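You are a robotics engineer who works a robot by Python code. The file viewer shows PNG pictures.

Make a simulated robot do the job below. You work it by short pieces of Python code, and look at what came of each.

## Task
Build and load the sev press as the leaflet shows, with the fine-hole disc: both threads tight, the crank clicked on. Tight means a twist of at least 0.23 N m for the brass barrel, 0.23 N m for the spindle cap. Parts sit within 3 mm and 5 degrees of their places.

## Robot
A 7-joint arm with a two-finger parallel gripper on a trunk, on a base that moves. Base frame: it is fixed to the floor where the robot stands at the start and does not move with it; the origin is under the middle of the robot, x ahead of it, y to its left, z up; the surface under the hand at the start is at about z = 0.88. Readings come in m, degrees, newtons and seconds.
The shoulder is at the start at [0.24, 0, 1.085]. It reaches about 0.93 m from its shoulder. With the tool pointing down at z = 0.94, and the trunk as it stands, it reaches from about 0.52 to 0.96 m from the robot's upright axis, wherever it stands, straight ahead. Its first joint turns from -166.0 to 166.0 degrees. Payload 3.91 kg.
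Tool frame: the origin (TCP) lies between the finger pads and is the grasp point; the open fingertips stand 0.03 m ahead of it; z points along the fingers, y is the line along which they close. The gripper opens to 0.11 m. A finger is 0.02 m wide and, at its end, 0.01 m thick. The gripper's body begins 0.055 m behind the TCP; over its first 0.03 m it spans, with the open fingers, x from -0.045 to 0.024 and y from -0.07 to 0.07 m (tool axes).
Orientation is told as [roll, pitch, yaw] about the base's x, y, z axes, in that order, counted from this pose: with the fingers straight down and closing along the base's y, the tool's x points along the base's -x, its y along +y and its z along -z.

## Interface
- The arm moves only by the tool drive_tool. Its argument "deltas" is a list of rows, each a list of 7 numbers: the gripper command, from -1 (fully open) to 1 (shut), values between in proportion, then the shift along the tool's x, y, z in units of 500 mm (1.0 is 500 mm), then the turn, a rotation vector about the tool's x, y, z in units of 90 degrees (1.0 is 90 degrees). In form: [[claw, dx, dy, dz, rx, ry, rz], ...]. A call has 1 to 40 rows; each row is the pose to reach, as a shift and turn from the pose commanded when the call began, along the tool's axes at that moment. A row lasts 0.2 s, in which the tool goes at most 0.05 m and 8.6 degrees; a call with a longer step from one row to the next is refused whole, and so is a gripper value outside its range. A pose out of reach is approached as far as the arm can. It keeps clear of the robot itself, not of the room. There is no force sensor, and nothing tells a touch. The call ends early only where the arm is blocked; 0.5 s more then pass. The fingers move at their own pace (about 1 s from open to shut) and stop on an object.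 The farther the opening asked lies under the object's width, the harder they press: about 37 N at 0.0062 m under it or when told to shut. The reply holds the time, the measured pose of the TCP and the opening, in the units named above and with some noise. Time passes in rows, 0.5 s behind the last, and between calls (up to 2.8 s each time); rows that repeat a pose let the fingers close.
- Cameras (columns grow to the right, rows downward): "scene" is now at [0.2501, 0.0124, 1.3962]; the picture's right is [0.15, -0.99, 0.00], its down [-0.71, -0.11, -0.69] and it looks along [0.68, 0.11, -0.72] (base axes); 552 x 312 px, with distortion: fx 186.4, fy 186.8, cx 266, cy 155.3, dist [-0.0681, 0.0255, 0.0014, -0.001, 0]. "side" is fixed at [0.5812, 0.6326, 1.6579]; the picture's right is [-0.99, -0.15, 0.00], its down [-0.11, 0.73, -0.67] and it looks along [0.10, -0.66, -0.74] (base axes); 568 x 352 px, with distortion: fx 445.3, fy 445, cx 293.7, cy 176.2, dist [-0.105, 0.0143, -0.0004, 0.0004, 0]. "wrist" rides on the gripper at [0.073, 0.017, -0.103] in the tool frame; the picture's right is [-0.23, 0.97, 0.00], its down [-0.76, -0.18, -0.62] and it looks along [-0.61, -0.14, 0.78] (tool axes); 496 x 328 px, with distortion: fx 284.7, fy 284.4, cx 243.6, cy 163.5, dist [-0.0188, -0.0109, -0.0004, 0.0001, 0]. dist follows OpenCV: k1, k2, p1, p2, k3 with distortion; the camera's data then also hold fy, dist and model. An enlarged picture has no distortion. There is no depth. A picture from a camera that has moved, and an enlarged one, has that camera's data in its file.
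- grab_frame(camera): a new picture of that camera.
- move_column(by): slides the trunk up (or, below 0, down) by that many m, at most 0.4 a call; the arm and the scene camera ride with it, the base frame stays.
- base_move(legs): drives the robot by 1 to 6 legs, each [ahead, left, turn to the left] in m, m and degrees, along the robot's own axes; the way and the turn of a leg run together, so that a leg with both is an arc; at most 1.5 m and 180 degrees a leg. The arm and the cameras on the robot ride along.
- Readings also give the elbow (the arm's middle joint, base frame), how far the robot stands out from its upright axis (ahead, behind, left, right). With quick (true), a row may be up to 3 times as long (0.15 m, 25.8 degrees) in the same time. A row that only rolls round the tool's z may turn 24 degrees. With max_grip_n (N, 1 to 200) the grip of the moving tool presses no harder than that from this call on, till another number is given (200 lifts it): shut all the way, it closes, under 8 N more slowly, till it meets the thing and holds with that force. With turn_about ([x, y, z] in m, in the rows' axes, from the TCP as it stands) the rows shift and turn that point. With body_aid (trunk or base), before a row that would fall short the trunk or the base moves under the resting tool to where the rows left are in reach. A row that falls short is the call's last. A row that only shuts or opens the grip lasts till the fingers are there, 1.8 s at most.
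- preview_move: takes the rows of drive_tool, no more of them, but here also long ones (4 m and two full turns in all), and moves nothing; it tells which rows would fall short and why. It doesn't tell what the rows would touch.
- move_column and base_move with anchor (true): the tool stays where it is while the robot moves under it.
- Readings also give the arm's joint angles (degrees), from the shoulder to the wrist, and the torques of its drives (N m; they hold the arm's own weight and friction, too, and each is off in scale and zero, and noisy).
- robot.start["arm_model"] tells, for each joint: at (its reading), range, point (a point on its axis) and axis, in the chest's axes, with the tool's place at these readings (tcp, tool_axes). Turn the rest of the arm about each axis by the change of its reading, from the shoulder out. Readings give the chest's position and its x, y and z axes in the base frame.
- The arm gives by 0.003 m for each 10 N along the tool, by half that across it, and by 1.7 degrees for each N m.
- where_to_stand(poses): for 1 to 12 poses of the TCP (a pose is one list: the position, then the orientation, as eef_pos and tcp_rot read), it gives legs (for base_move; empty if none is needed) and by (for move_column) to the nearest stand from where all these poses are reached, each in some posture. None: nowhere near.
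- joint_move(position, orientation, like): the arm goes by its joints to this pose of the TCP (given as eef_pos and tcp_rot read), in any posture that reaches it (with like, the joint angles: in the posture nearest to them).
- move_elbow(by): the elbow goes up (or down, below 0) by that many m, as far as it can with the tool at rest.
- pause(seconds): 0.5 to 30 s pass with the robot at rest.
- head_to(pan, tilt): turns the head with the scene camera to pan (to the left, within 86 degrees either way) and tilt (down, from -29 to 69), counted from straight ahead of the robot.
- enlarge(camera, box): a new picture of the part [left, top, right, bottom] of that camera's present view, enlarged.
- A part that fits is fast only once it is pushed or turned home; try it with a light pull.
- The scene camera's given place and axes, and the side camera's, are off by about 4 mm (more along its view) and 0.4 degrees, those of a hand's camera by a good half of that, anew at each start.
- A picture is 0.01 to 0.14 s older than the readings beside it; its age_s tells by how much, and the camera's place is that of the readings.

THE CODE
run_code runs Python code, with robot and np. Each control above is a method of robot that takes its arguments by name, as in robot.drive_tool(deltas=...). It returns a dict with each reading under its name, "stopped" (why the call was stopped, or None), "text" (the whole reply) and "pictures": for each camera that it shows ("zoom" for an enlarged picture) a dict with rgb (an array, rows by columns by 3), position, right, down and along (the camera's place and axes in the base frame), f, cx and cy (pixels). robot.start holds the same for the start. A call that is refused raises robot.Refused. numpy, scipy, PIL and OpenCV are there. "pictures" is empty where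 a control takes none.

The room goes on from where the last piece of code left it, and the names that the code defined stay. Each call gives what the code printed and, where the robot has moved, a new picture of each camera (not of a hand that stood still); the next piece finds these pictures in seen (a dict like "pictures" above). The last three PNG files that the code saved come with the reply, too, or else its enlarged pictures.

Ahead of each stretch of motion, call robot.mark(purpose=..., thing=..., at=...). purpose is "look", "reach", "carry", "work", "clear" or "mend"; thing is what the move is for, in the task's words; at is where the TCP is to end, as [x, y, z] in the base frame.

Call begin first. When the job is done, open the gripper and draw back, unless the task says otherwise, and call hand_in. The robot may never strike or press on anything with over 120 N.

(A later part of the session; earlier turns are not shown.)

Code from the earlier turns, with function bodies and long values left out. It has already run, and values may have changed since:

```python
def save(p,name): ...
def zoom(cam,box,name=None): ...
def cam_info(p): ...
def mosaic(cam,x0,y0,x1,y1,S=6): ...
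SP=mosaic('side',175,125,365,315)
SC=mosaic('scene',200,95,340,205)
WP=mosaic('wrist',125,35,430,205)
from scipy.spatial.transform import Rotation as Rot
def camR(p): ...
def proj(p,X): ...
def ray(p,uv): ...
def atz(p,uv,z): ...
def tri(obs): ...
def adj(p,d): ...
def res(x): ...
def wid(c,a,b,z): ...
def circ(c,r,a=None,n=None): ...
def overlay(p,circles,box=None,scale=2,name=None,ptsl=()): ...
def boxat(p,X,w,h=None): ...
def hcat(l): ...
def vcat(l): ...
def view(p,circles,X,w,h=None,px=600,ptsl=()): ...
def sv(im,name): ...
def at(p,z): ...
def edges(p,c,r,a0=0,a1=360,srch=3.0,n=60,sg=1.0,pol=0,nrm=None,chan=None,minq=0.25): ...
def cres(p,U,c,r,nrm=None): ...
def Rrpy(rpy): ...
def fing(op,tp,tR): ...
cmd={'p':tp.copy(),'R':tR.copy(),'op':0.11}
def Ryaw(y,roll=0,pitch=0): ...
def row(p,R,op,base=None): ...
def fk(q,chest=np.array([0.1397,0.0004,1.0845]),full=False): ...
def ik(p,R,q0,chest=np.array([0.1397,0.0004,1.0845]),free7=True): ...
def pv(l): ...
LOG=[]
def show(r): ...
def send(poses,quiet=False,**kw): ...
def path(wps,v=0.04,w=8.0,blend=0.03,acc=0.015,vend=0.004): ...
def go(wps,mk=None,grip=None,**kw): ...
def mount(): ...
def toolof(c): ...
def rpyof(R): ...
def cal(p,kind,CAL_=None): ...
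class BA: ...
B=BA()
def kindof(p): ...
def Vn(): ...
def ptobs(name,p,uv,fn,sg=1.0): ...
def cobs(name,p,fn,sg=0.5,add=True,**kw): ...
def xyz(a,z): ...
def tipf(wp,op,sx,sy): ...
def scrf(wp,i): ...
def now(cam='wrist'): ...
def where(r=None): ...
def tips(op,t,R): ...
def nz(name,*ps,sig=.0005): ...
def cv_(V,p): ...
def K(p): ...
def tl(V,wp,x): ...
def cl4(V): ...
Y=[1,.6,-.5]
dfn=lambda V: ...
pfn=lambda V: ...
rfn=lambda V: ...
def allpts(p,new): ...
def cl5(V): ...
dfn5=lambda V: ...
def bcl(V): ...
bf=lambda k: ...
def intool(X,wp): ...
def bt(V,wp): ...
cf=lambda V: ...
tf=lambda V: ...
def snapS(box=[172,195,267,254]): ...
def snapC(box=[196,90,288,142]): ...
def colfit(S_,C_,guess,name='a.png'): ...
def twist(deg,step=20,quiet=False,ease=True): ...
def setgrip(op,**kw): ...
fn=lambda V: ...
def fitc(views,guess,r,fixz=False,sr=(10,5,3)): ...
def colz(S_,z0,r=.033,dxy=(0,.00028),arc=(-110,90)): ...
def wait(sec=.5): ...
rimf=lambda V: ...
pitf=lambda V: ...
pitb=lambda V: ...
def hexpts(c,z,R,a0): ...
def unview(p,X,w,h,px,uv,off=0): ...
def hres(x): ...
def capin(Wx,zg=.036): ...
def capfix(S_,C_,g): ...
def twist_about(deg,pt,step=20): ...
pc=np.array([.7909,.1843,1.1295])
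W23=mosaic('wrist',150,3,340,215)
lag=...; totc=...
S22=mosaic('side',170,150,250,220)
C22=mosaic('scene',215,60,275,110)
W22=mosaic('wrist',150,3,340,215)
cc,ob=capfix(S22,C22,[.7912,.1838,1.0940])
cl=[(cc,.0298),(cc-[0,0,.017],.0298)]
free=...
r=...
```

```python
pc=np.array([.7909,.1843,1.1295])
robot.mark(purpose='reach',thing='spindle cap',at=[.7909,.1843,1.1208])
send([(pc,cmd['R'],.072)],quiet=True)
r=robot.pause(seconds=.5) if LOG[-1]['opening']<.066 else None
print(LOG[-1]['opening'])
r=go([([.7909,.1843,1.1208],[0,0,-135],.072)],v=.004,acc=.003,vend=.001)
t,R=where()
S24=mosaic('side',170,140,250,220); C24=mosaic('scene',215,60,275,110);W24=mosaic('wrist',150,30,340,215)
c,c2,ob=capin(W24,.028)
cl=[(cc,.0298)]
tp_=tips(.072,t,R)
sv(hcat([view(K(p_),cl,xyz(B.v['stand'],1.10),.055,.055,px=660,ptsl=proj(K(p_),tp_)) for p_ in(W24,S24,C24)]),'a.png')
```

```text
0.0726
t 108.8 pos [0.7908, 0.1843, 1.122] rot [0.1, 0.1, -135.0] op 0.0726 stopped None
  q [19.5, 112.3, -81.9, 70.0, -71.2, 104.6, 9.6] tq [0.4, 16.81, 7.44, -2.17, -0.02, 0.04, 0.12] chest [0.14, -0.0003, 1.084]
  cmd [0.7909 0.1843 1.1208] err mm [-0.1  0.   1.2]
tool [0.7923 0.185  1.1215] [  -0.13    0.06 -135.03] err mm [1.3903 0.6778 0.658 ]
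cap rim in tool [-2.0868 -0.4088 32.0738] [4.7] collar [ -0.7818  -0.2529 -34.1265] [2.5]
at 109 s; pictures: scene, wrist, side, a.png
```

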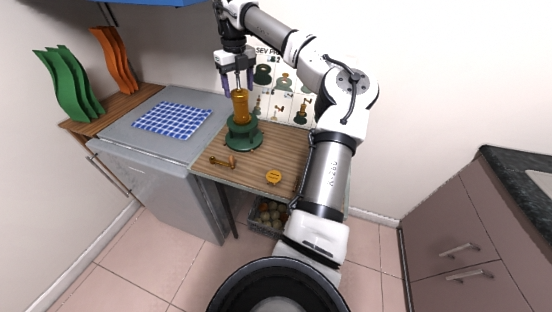

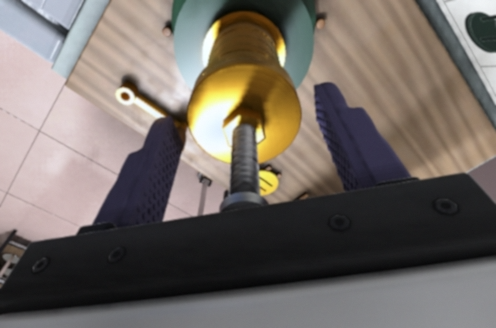

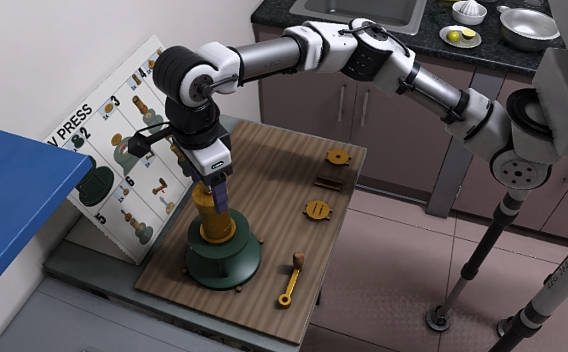

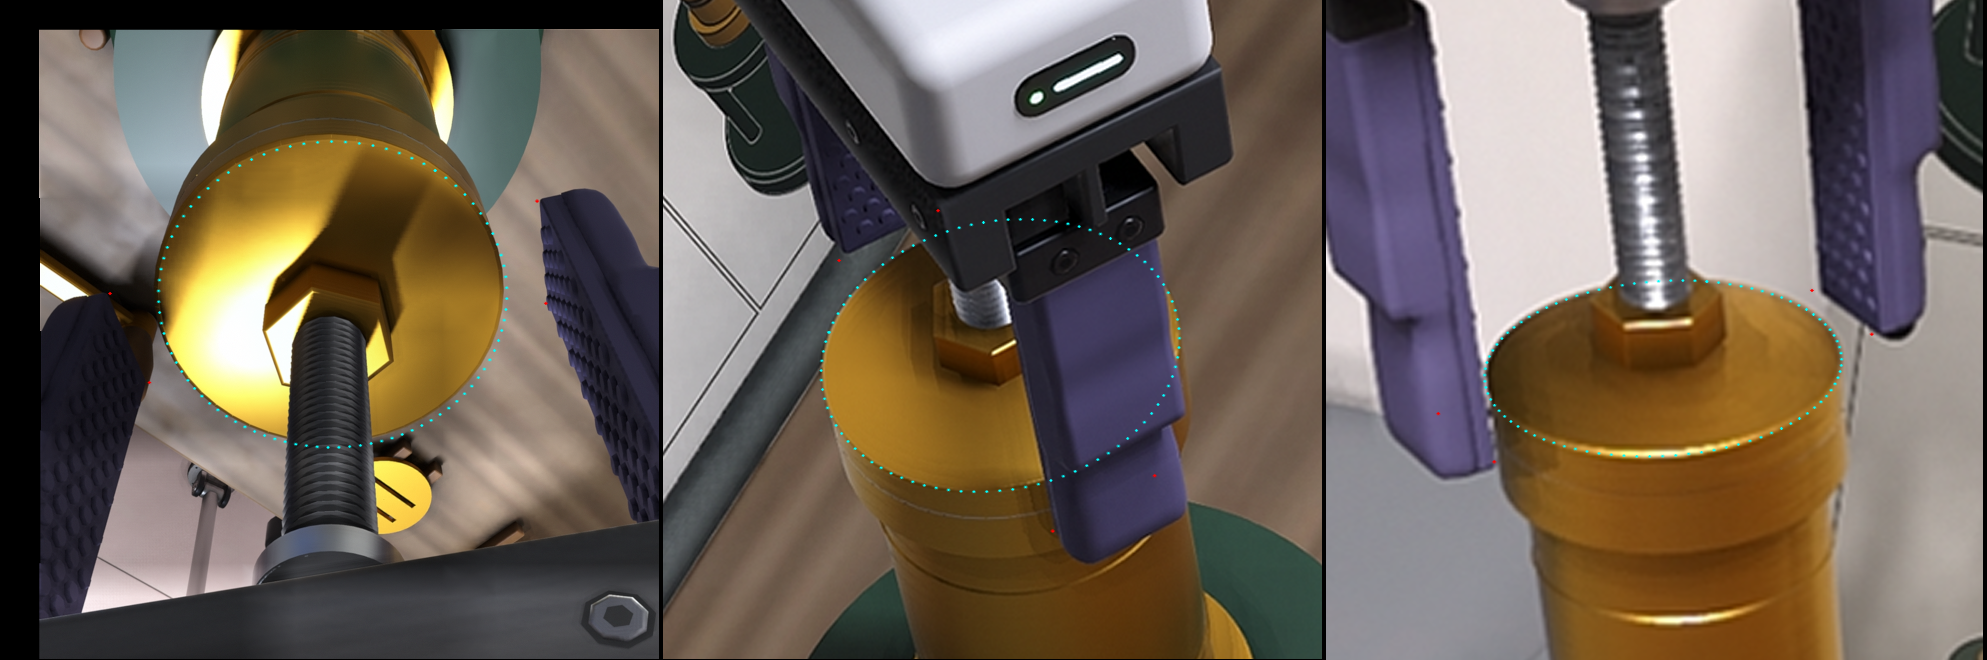

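```python
c,ob,e=fitc([(W24,dict(a0=-60,a1=60)),(W24,dict(a0=100,a1=160)),(W24,dict(a0=-160,a1=-110))],tl(Vn(),W24,[.001,0,.028]),.0298,sr=(14,6,4)); print(intool(c,W24),e)
robot.mark(purpose='work',thing='spindle cap',at=list(cmd['p']))
r=setgrip(0)
if r['opening']>.05:
    r,lag=twist(12,step=4)
S25=mosaic('side',170,140,260,295); C25=mosaic('scene',215,60,275,155);W25=mosaic('wrist',150,30,340,215)
sv(hcat([view(K(W25),[],xyz(B.v['stand'],1.10),.05,.06,px=660),view(K(S25),[],xyz(B.v['stand'],1.0),.09,.13,px=600),view(K(C25),[],xyz(B.v['stand'],1.0),.09,.13,px=600)]),'a.png')
```

```text
[0.0021 0.0005 0.0254] [5.4, 5.7, 5.5]
grip 0.0584 [0.7906, 0.1843, 1.122] [0.13, 17.9, 7.79, -3.55, -0.3, -0.48, 0.11]
t 111.0 pos [0.7905, 0.184, 1.122] rot [0.1, 0.1, -146.3] lag 0.7 q7 20.7 tq [-0.71, 16.81, 7.52, -1.23, 0.65, -0.17, 0.6] op 0.0589
at 111 s; pictures: scene, wrist, side, a.png
```

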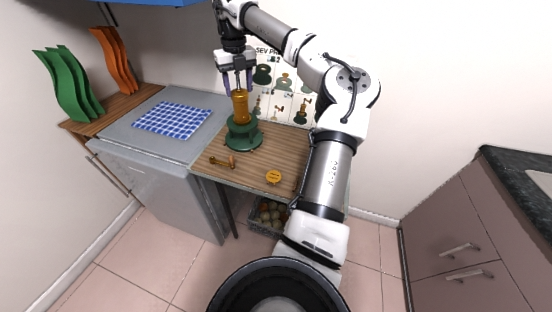

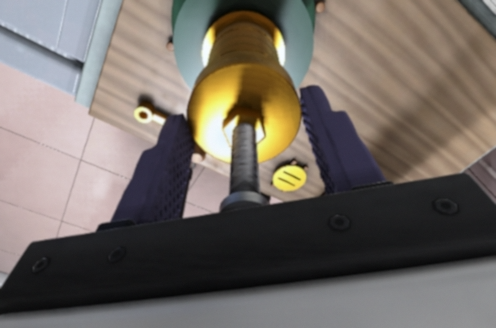

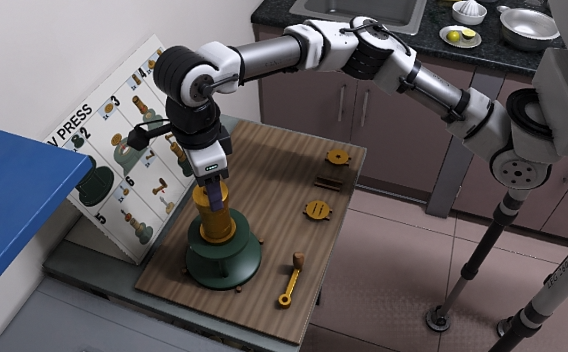

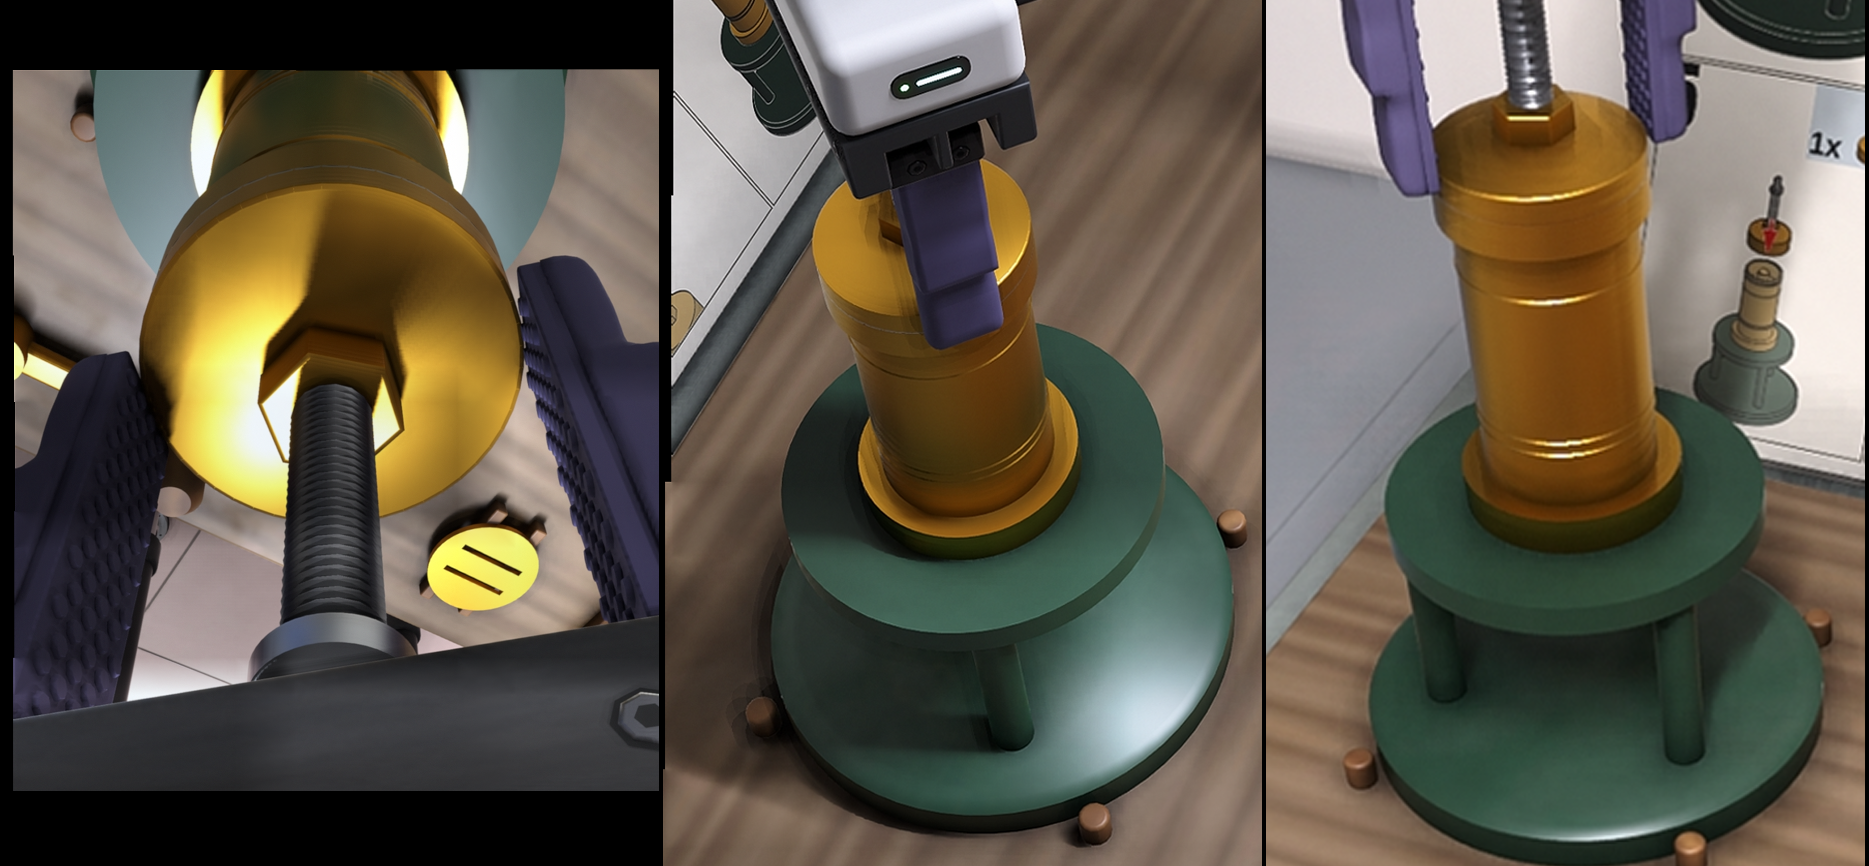

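```python
r,lag=twist(8,step=4)
SK=mosaic('side',265,240,320,315); CK=mosaic('scene',200,148,245,175)
V=Vn(); hb=V['hub']; print(hb)
sv(hcat([overlay(SK,[],None,1.8),vcat([overlay(CK,[],None,1.8),overlay(K(WP),[],[1350,90,1850,300],2)])]),'a.png')
```

```text
t 111.7 pos [0.7916, 0.1847, 1.1222] rot [0.1, -0.1, -153.3] lag 1.7 q7 27.5 tq [-0.49, 16.51, 7.61, -3.42, 0.25, -0.43, 1.24] op 0.0587
[0.6542 0.2652 0.909 ]
at 112 s; pictures: scene, wrist, side
```

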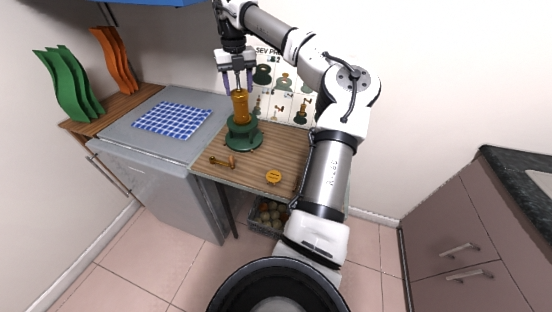

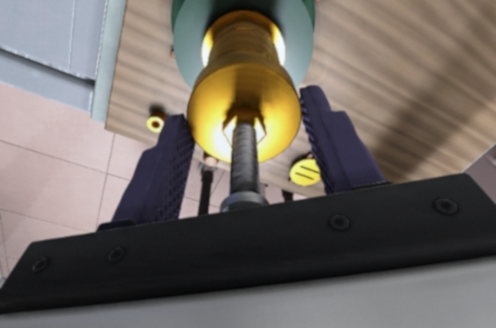

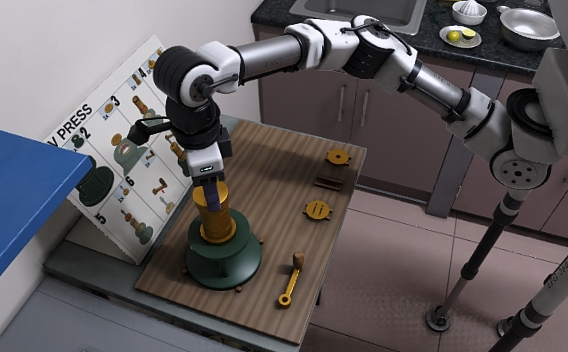

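```python
sv(hcat([overlay(SK,[],[0,50,330,560],2.4),vcat([overlay(CK,[],[0,0,330,240],3),overlay(K(WP),[],[1350,90,1850,300],2)])]),'a.png')
print(SK['rgb'].shape,CK['rgb'].shape)
```

```text
(630, 573, 3) (315, 552, 3)
at 112 s; pictures: a.png
```

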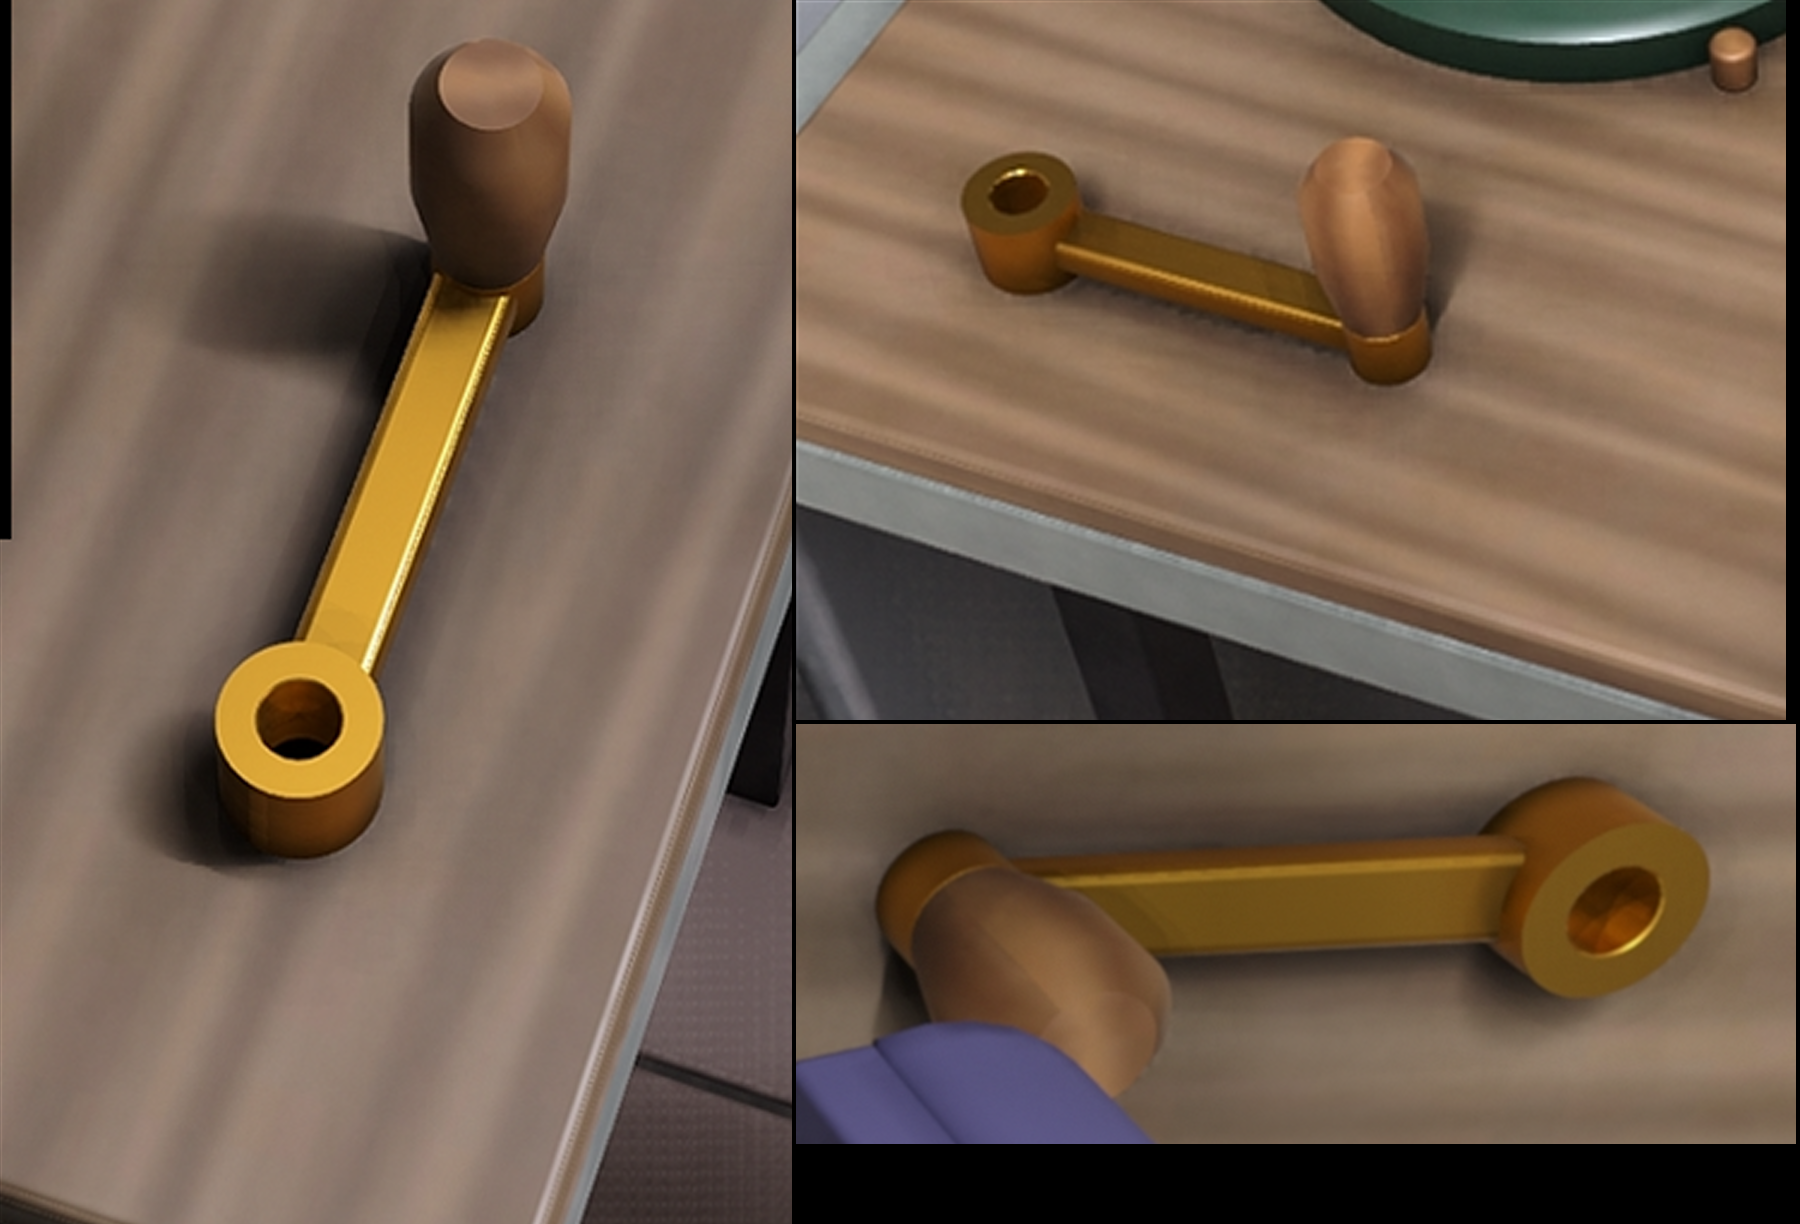

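```python
uS=lambda u,v:(u/2.4,v/2.4+50); uC=lambda u,v:((u-796)/3,v/3); uW=lambda u,v:((u-796)/2+1350,(v-724)/2+90)
Ns=[]
for p_,a,b in[(SK,uS(503,298),uS(366,668)),(CK,uC(1058,246),uC(1340,326)),(WP,uW(1058,883),uW(1523,858))]:
    n=np.cross(ray(K(p_),a),ray(K(p_),b)); Ns.append(n/np.linalg.norm(n))
_,sv_,Vt=np.linalg.svd(np.array(Ns)); d=Vt[2]*-np.sign(Vt[2][1]); print('arm dir',d,sv_,'heading',np.degrees(np.arctan2(d[1],d[0])),'tilt',np.degrees(np.arcsin(d[2])))
kt,e=tri([(K(SK),uS(490,84)),(K(CK),uC(1360,165))]); print('knob top',kt,e)
B.add('ck',[*hb,np.arctan2(d[1],d[0]),np.arcsin(d[2])]); B.add('ckh',[.016],.003)
def ckf(V):
    x=V['ck']; a=np.array([np.cos(x[3])*np.cos(x[4]),np.sin(x[3])*np.cos(x[4]),np.sin(x[4])]); n=np.array([-np.cos(x[3])*np.sin(x[4]),-np.sin(x[3])*np.sin(x[4]),np.cos(x[4])]); return x[:3],a,n
def circ(c,r,a=None,n=None):
    if a is None: a=np.linspace(0,2*np.pi,120)
    P=np.c_[r*np.cos(a),r*np.sin(a),0*a]
    if n is not None:
        n=np.array(n,float)/np.linalg.norm(n); v=np.cross([0,0,1],n); P=Rot.from_rotvec(v).apply(P)
    return P+np.array(c)
ht=lambda V:(ckf(V)[0],.011,ckf(V)[2]); hbt=lambda V:(ckf(V)[0]-V['ckh'][0]*ckf(V)[2],.011,ckf(V)[2])
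new=[cobs('h',SK,ht,srch=3,pol=-1,chan=Y,a0=-140,a1=140,sg=.5,add=False),cobs('h',CK,ht,srch=3,pol=1,chan=[1,1,1],a0=100,a1=280,sg=.5,add=False),cobs('h',WP,ht,srch=3,a0=100,a1=260,sg=.5,add=False),
cobs('b',SK,hbt,srch=3,pol=1,chan=[0,0,1],a0=-60,a1=60,sg=.6,add=False),cobs('b',CK,hbt,srch=3,pol=1,chan=[0,0,1],a0=-70,a1=30,sg=.6,add=False),cobs('b',WP,hbt,srch=3,pol=1,chan=[0,0,1],a0=-20,a1=80,sg=.6,add=False)]
B.pr['ck']=(B.v['ck'].copy(),np.array([.01,.01,.01,.002,.05]))
B.solve(['ck','ckh'],new); V=Vn(); print(V['ck'][:3],np.degrees(V['ck'][3:]),V['ckh'],np.degrees(B.sd['ck'][4]),[round(float(np.linalg.norm(o[1](V))),1) for o in new])
c0,a_,n_=ckf(V); print('knob in crank frame',(kt-c0)@a_,(kt-c0)@n_,(kt-c0)@np.cross(n_,a_))
sv(hcat([view(K(p_),[ht(V),hbt(V),(c0,.0055,n_)],c0-[0,0,.008],.022,px=600,ptsl=allpts(p_,new)) for p_ in(SK,CK,WP)]),'a.png')
```

```text
arm dir [-0.1746 -0.9846 -0.0099] [1.7033 0.3145 0.0035] heading -100.05656027394485 tilt -0.5649275018535943
knob top [0.6405 0.1876 0.9443] [np.float64(0.0005717822581885591), np.float64(0.0005717822581885136)]
[0.6543 0.2651 0.9086] [-100.0573   -1.9875] [0.0169] 0.46650604559967124 [1.9, 1.5, 0.8, 0.8, 2.6, 8.6]
knob in crank frame 0.07744521193663398 0.03836029700350109 -7.55621550557877e-05
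at 112 s; pictures: a.png
```

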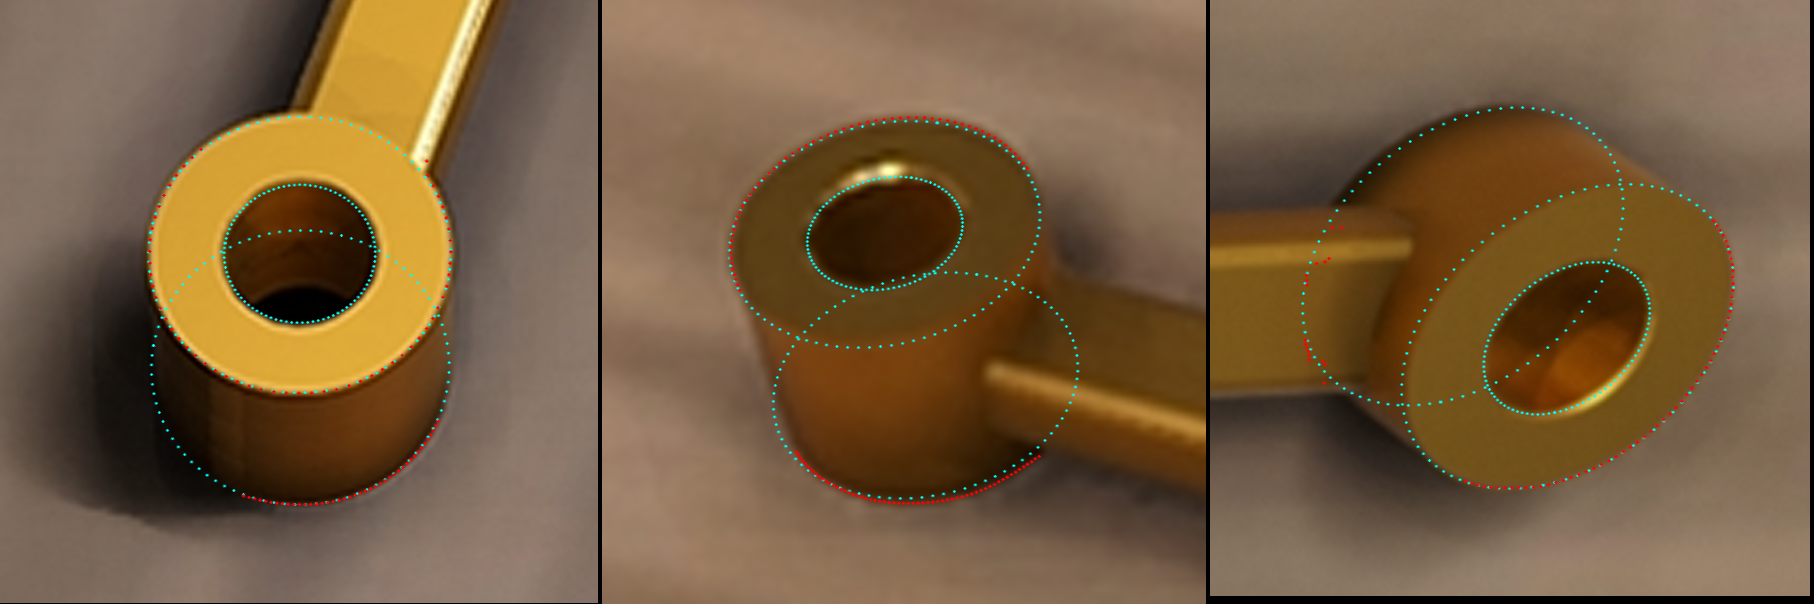

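```python
for p_,uv in[(SP,(317,884)),(SC,(308,289)),(SC,(189,260))]:
    for z in(.903,):
        X=atz(K(p_),uv,z); d=X[:2]-B.v['stand']; print(np.linalg.norm(d),np.degrees(np.arctan2(d[1],d[0])))
ztop=1.0939+.082
def pvr(l): print(robot.preview_move(deltas=[row(p,Ryaw(y),.11) for p,y in l])['text'])
pvr([([.7909,.1843,1.17],-150),([.72,.225,1.19],-125),([.654,.265,1.05],-100),([.654,.265,.924],-100),([.654,.265,1.1],-100),([.72,.225,1.222],-100),([.791,.184,1.222],-100),([.791,.184,1.185],-100),([.791,.184,1.25],-100)])
```

```text
0.04774509931909701 108.79164644474585
0.04480300528815161 -127.03559022977177
0.050367040249977894 103.02983086769616
every row is in reach
at 112 s; pictures: scene, wrist, side
```

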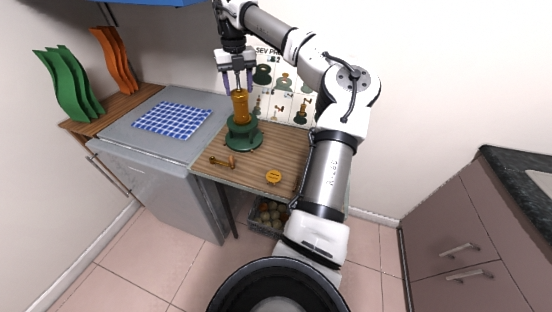

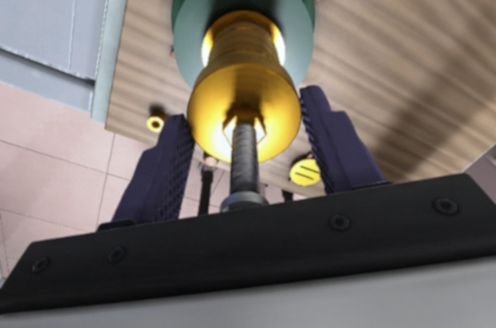

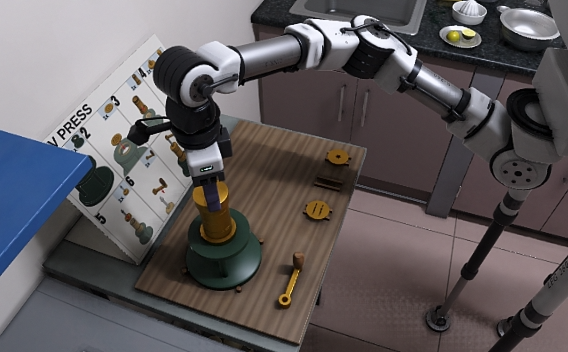

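```python
robot.mark(purpose='clear',thing='spindle cap',at=[.7909,.1843,1.218])
setgrip(.072)
hx,hy=c0[0],c0[1]+.0002
r=go([([.7909,.1843,1.222],[0,0,-140],.068),([.69,.245,1.215],[0,0,-112],.052),([hx,hy,1.08],[0,0,-100],.042),([hx,hy,.9245],[0,0,-100],.042)],('reach','crank'),blend=.022,v=.042,acc=.012,vend=.002)
t,R=where()
W26=mosaic('wrist',170,60,330,215); S26=mosaic('side',250,240,320,320); C26=mosaic('scene',195,140,245,175); V=Vn()
tp_=tips(.042,t,R)
sv(hcat([view(K(p_),[ht(V),hbt(V),(c0,.0055,n_)],c0-[0,0,.004],.035,.04,px=660,ptsl=proj(K(p_),tp_)) for p_ in(W26,S26,C26)]),'a.png')
```

```text
grip 0.0724 [0.7887, 0.186, 1.1226] [-0.13, 16.51, 7.09, -2.0, 0.05, -0.08, 0.19]
t 116.8 pos [0.6542, 0.267, 0.9263] rot [-0.1, 0.0, -100.1] op 0.0421 stopped None
  q [20.2, 98.7, -89.8, 105.0, -81.4, 87.9, 4.7] tq [0.12, 15.38, 9.43, -0.74, 0.07, 0.02, 0.12] chest [0.1402, -0.0003, 1.0839]
  cmd [0.6543 0.2653 0.9245] err mm [-0.1181  1.6721  1.8   ]
tool [0.6543 0.2664 0.9249] [  -0.23    0.01 -100.06] err mm [0.0218 1.0249 0.4495]
at 117 s; pictures: scene, wrist, side, a.png
```

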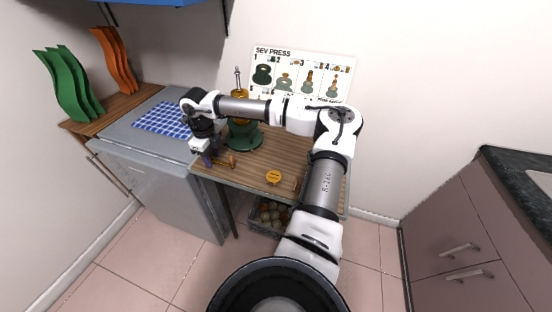

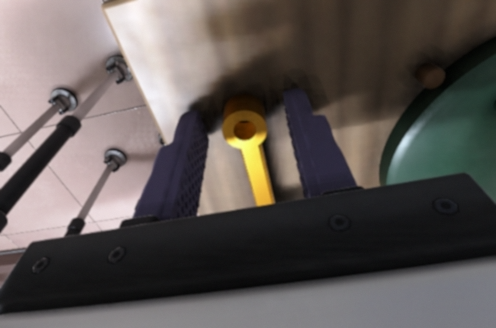

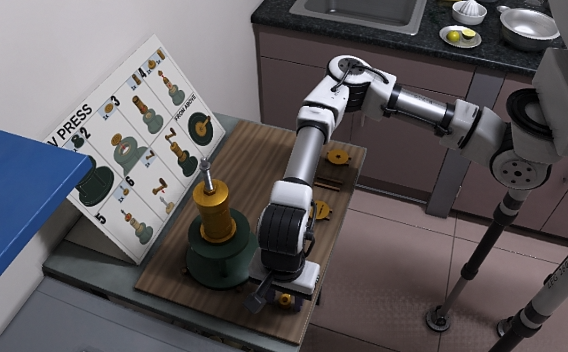

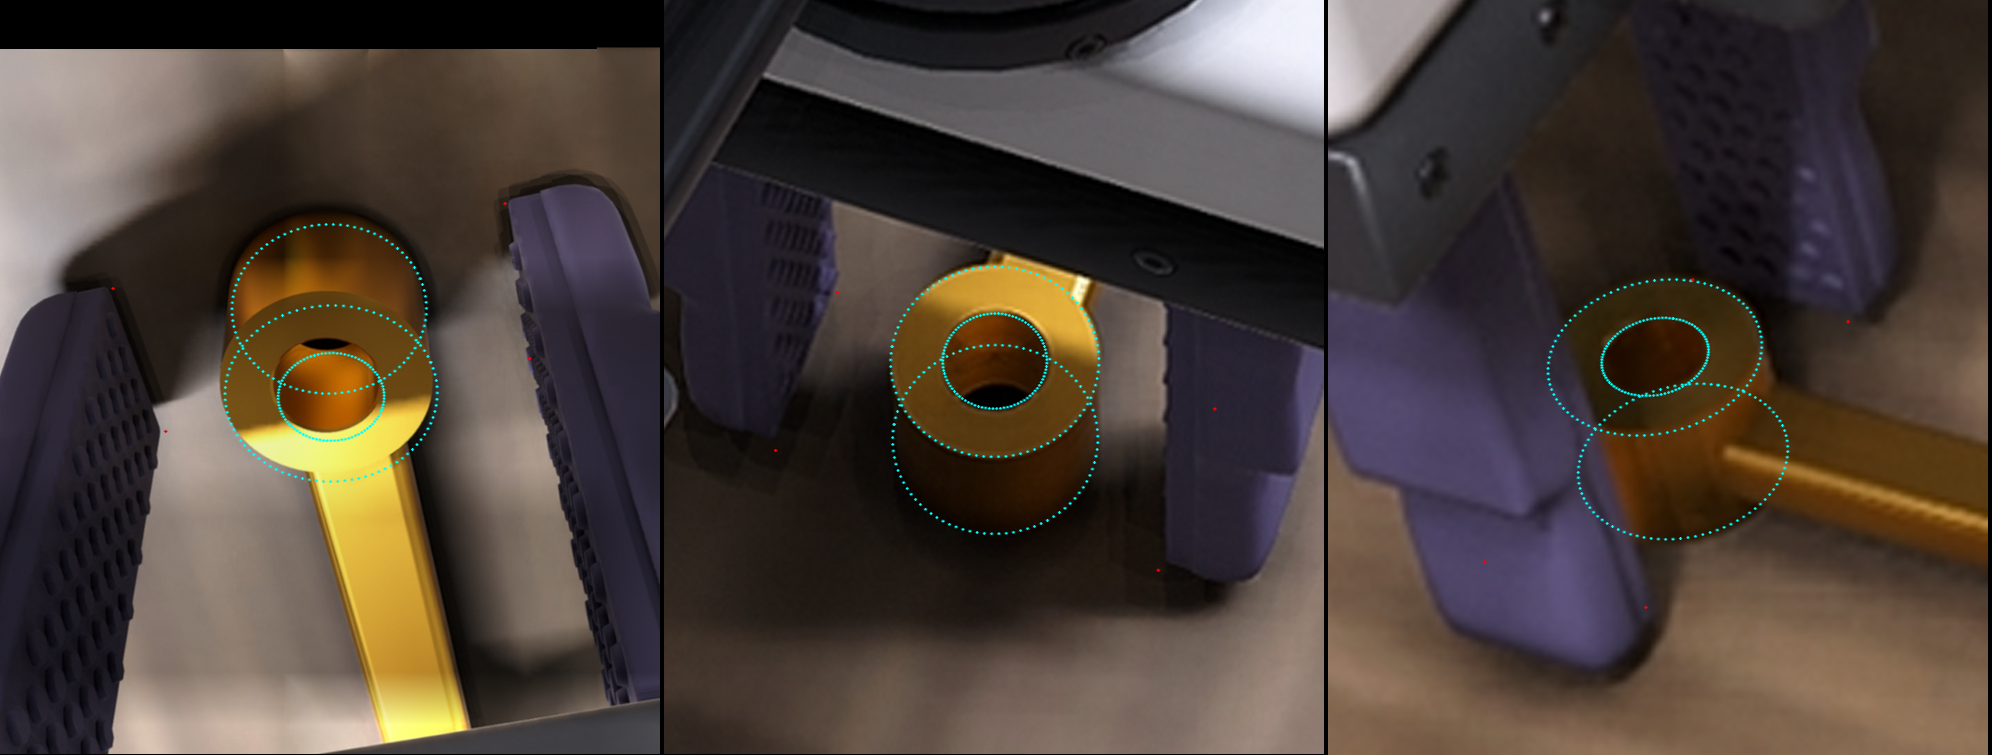

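```python
def hubin(Wx,g):
    c,ob,e=fitc([(Wx,dict(a0=75,a1=160,pol=0,chan=None)),(Wx,dict(a0=-140,a1=-75,pol=0,chan=None)),(Wx,dict(a0=-45,a1=45,pol=0,chan=None))],g,.011,sr=(10,5,4)); return c,ob,e
c,ob,e=hubin(W26,c0+[0,.0013,0]-[.0003,0,0]); print(c,intool(c,W26)*1000,e)
i1=view(K(W26),[(c,.011),(c,.0055)],c,.025,.03,px=600,ptsl=allpts(W26,ob))
S27=mosaic('side',175,135,250,215); C27=mosaic('scene',215,50,275,105)
ax=np.array([.7912,.1837]); zc=1.0939
cl=[(xyz(ax,zc),.0298),(xyz(ax,zc+.0662),.009),(xyz(ax,zc+.0822),.0035),(xyz(ax,zc+.080),.005)]
sv(hcat([i1]+[view(K(p_),cl,xyz(ax,zc+.072),.018,.022,px=600) for p_ in(S27,C27)]),'a.png')
```

```text
[0.6543 0.2664 0.9083] [ 0.0886  0.1595 16.7413] [0.5, 0.3, 0.5]
at 117 s; pictures: a.png
```

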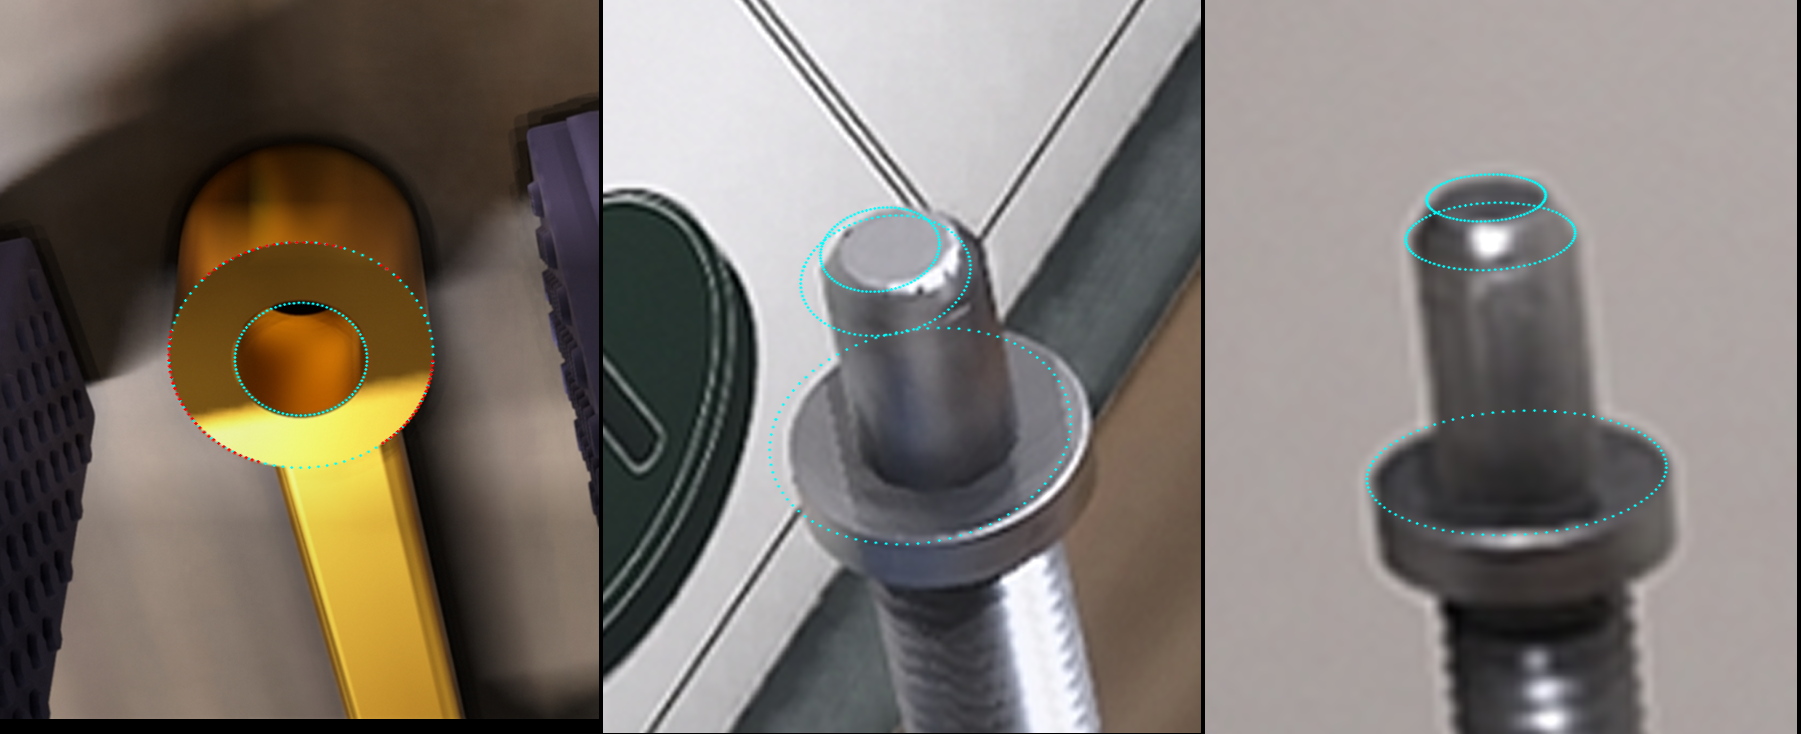

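```python
colc,e=tri([(K(S27),unview(K(S27),xyz(ax,zc+.072),.018,.022,600,(940,440),603)),(K(C27),unview(K(C27),xyz(ax,zc+.072),.018,.022,600,(1520,477),1205))]); print('collar',colc,e)
robot.mark(purpose='reach',thing='crank',at=list(cmd['p']))
setgrip(0,max_grip_n=200)
tx,ty=.7900,.1838
r=go([([hx,hy,1.10],[0,0,-100],0),([.715,.229,1.228],[0,0,-100],0),([tx,ty,1.228],[0,0,-100],0),([tx,ty,1.215],[0,0,-100],0)],('carry','crank'),blend=.035,v=.038,acc=.01,vend=.0015)
t,R=where()
W28=mosaic('wrist',170,10,330,215); S28=mosaic('side',165,110,250,200); C28=mosaic('scene',210,35,275,100); V=Vn()
c,ob,e=hubin(W28,tl(V,W28,[0,0,.0167])); print(c,intool(c,W28)*1000,e)
cl=[(c,.011),(c-[0,0,.017],.011),(colc,.009),(colc+[0,0,.016],.0035)]
sv(hcat([view(K(p_),cl,colc+[0,0,.018],.03,.04,px=660) for p_ in(W28,S28,C28)]),'a.png')
```

```text
collar [0.7902 0.1834 1.1599] [np.float64(0.00033102776242816185), np.float64(0.0003310277624280022)]
grip 0.0213 [0.6541, 0.267, 0.9264] [0.09, 14.77, 9.1, -1.08, 0.02, 0.01, 0.17]
t 121.3 pos [0.7915, 0.1837, 1.214] rot [-0.1, 0.0, -100.0] op 0.0213 stopped None
  q [13.2, 118.1, -78.5, 55.4, -71.5, 114.3, -31.0] tq [-0.05, 18.25, 7.11, -2.0, 0.12, 0.07, 0.14] chest [0.1398, 0.0005, 1.0866]
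  cmd [0.79   0.1838 1.215 ] err mm [ 1.5 -0.1 -1. ]
tool [0.791  0.1846 1.2135] [  -0.22    0.13 -100.21] err mm [ 1.0152  0.8406 -1.5031]
[0.7906 0.1847 1.1964] [-0.0783 -0.2497 17.134 ] [3.5, 6.8, 2.2]
at 121 s; pictures: scene, wrist, side, a.png
```

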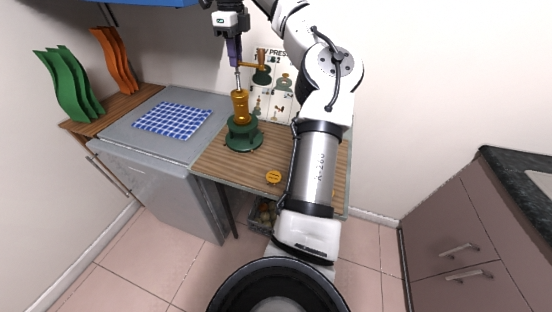

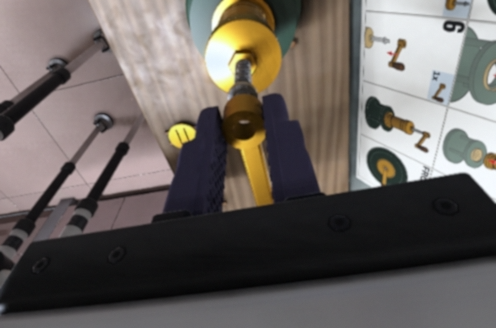

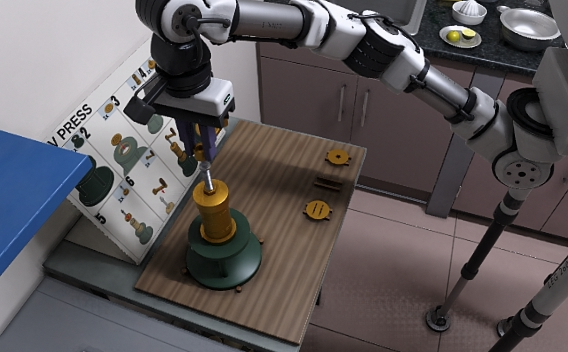

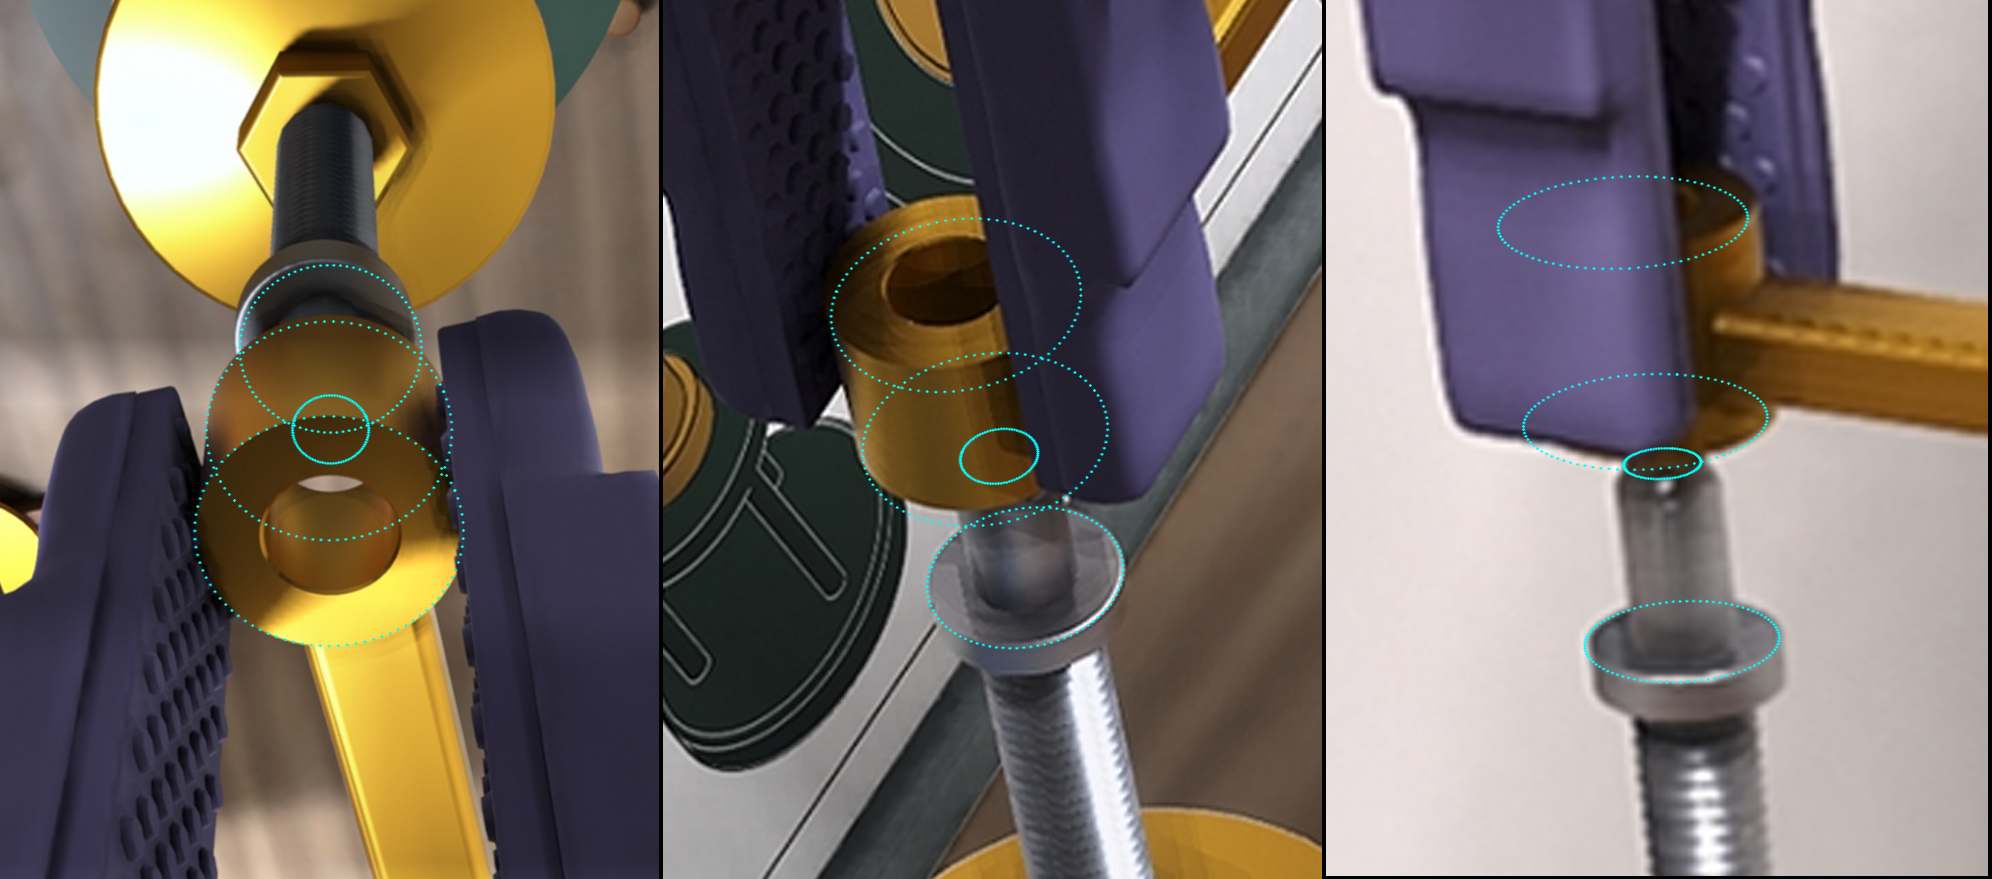

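```python
C28b=mosaic('scene',215,35,300,100)
Xv=colc+[0,0,.018]
big=[view(K(W28),[],Xv+[0,0,.01],.022,.036,px=800),view(K(S28),[],Xv+[0,-.02,.02],.045,.055,px=1000)]
sv(hcat(big),'a.png'); sv(view(K(C28b),[],Xv+[-.005,-.04,.02],.07,.05,px=1800),'b.png')
```

```text
at 121 s; pictures: a.png, b.png
```

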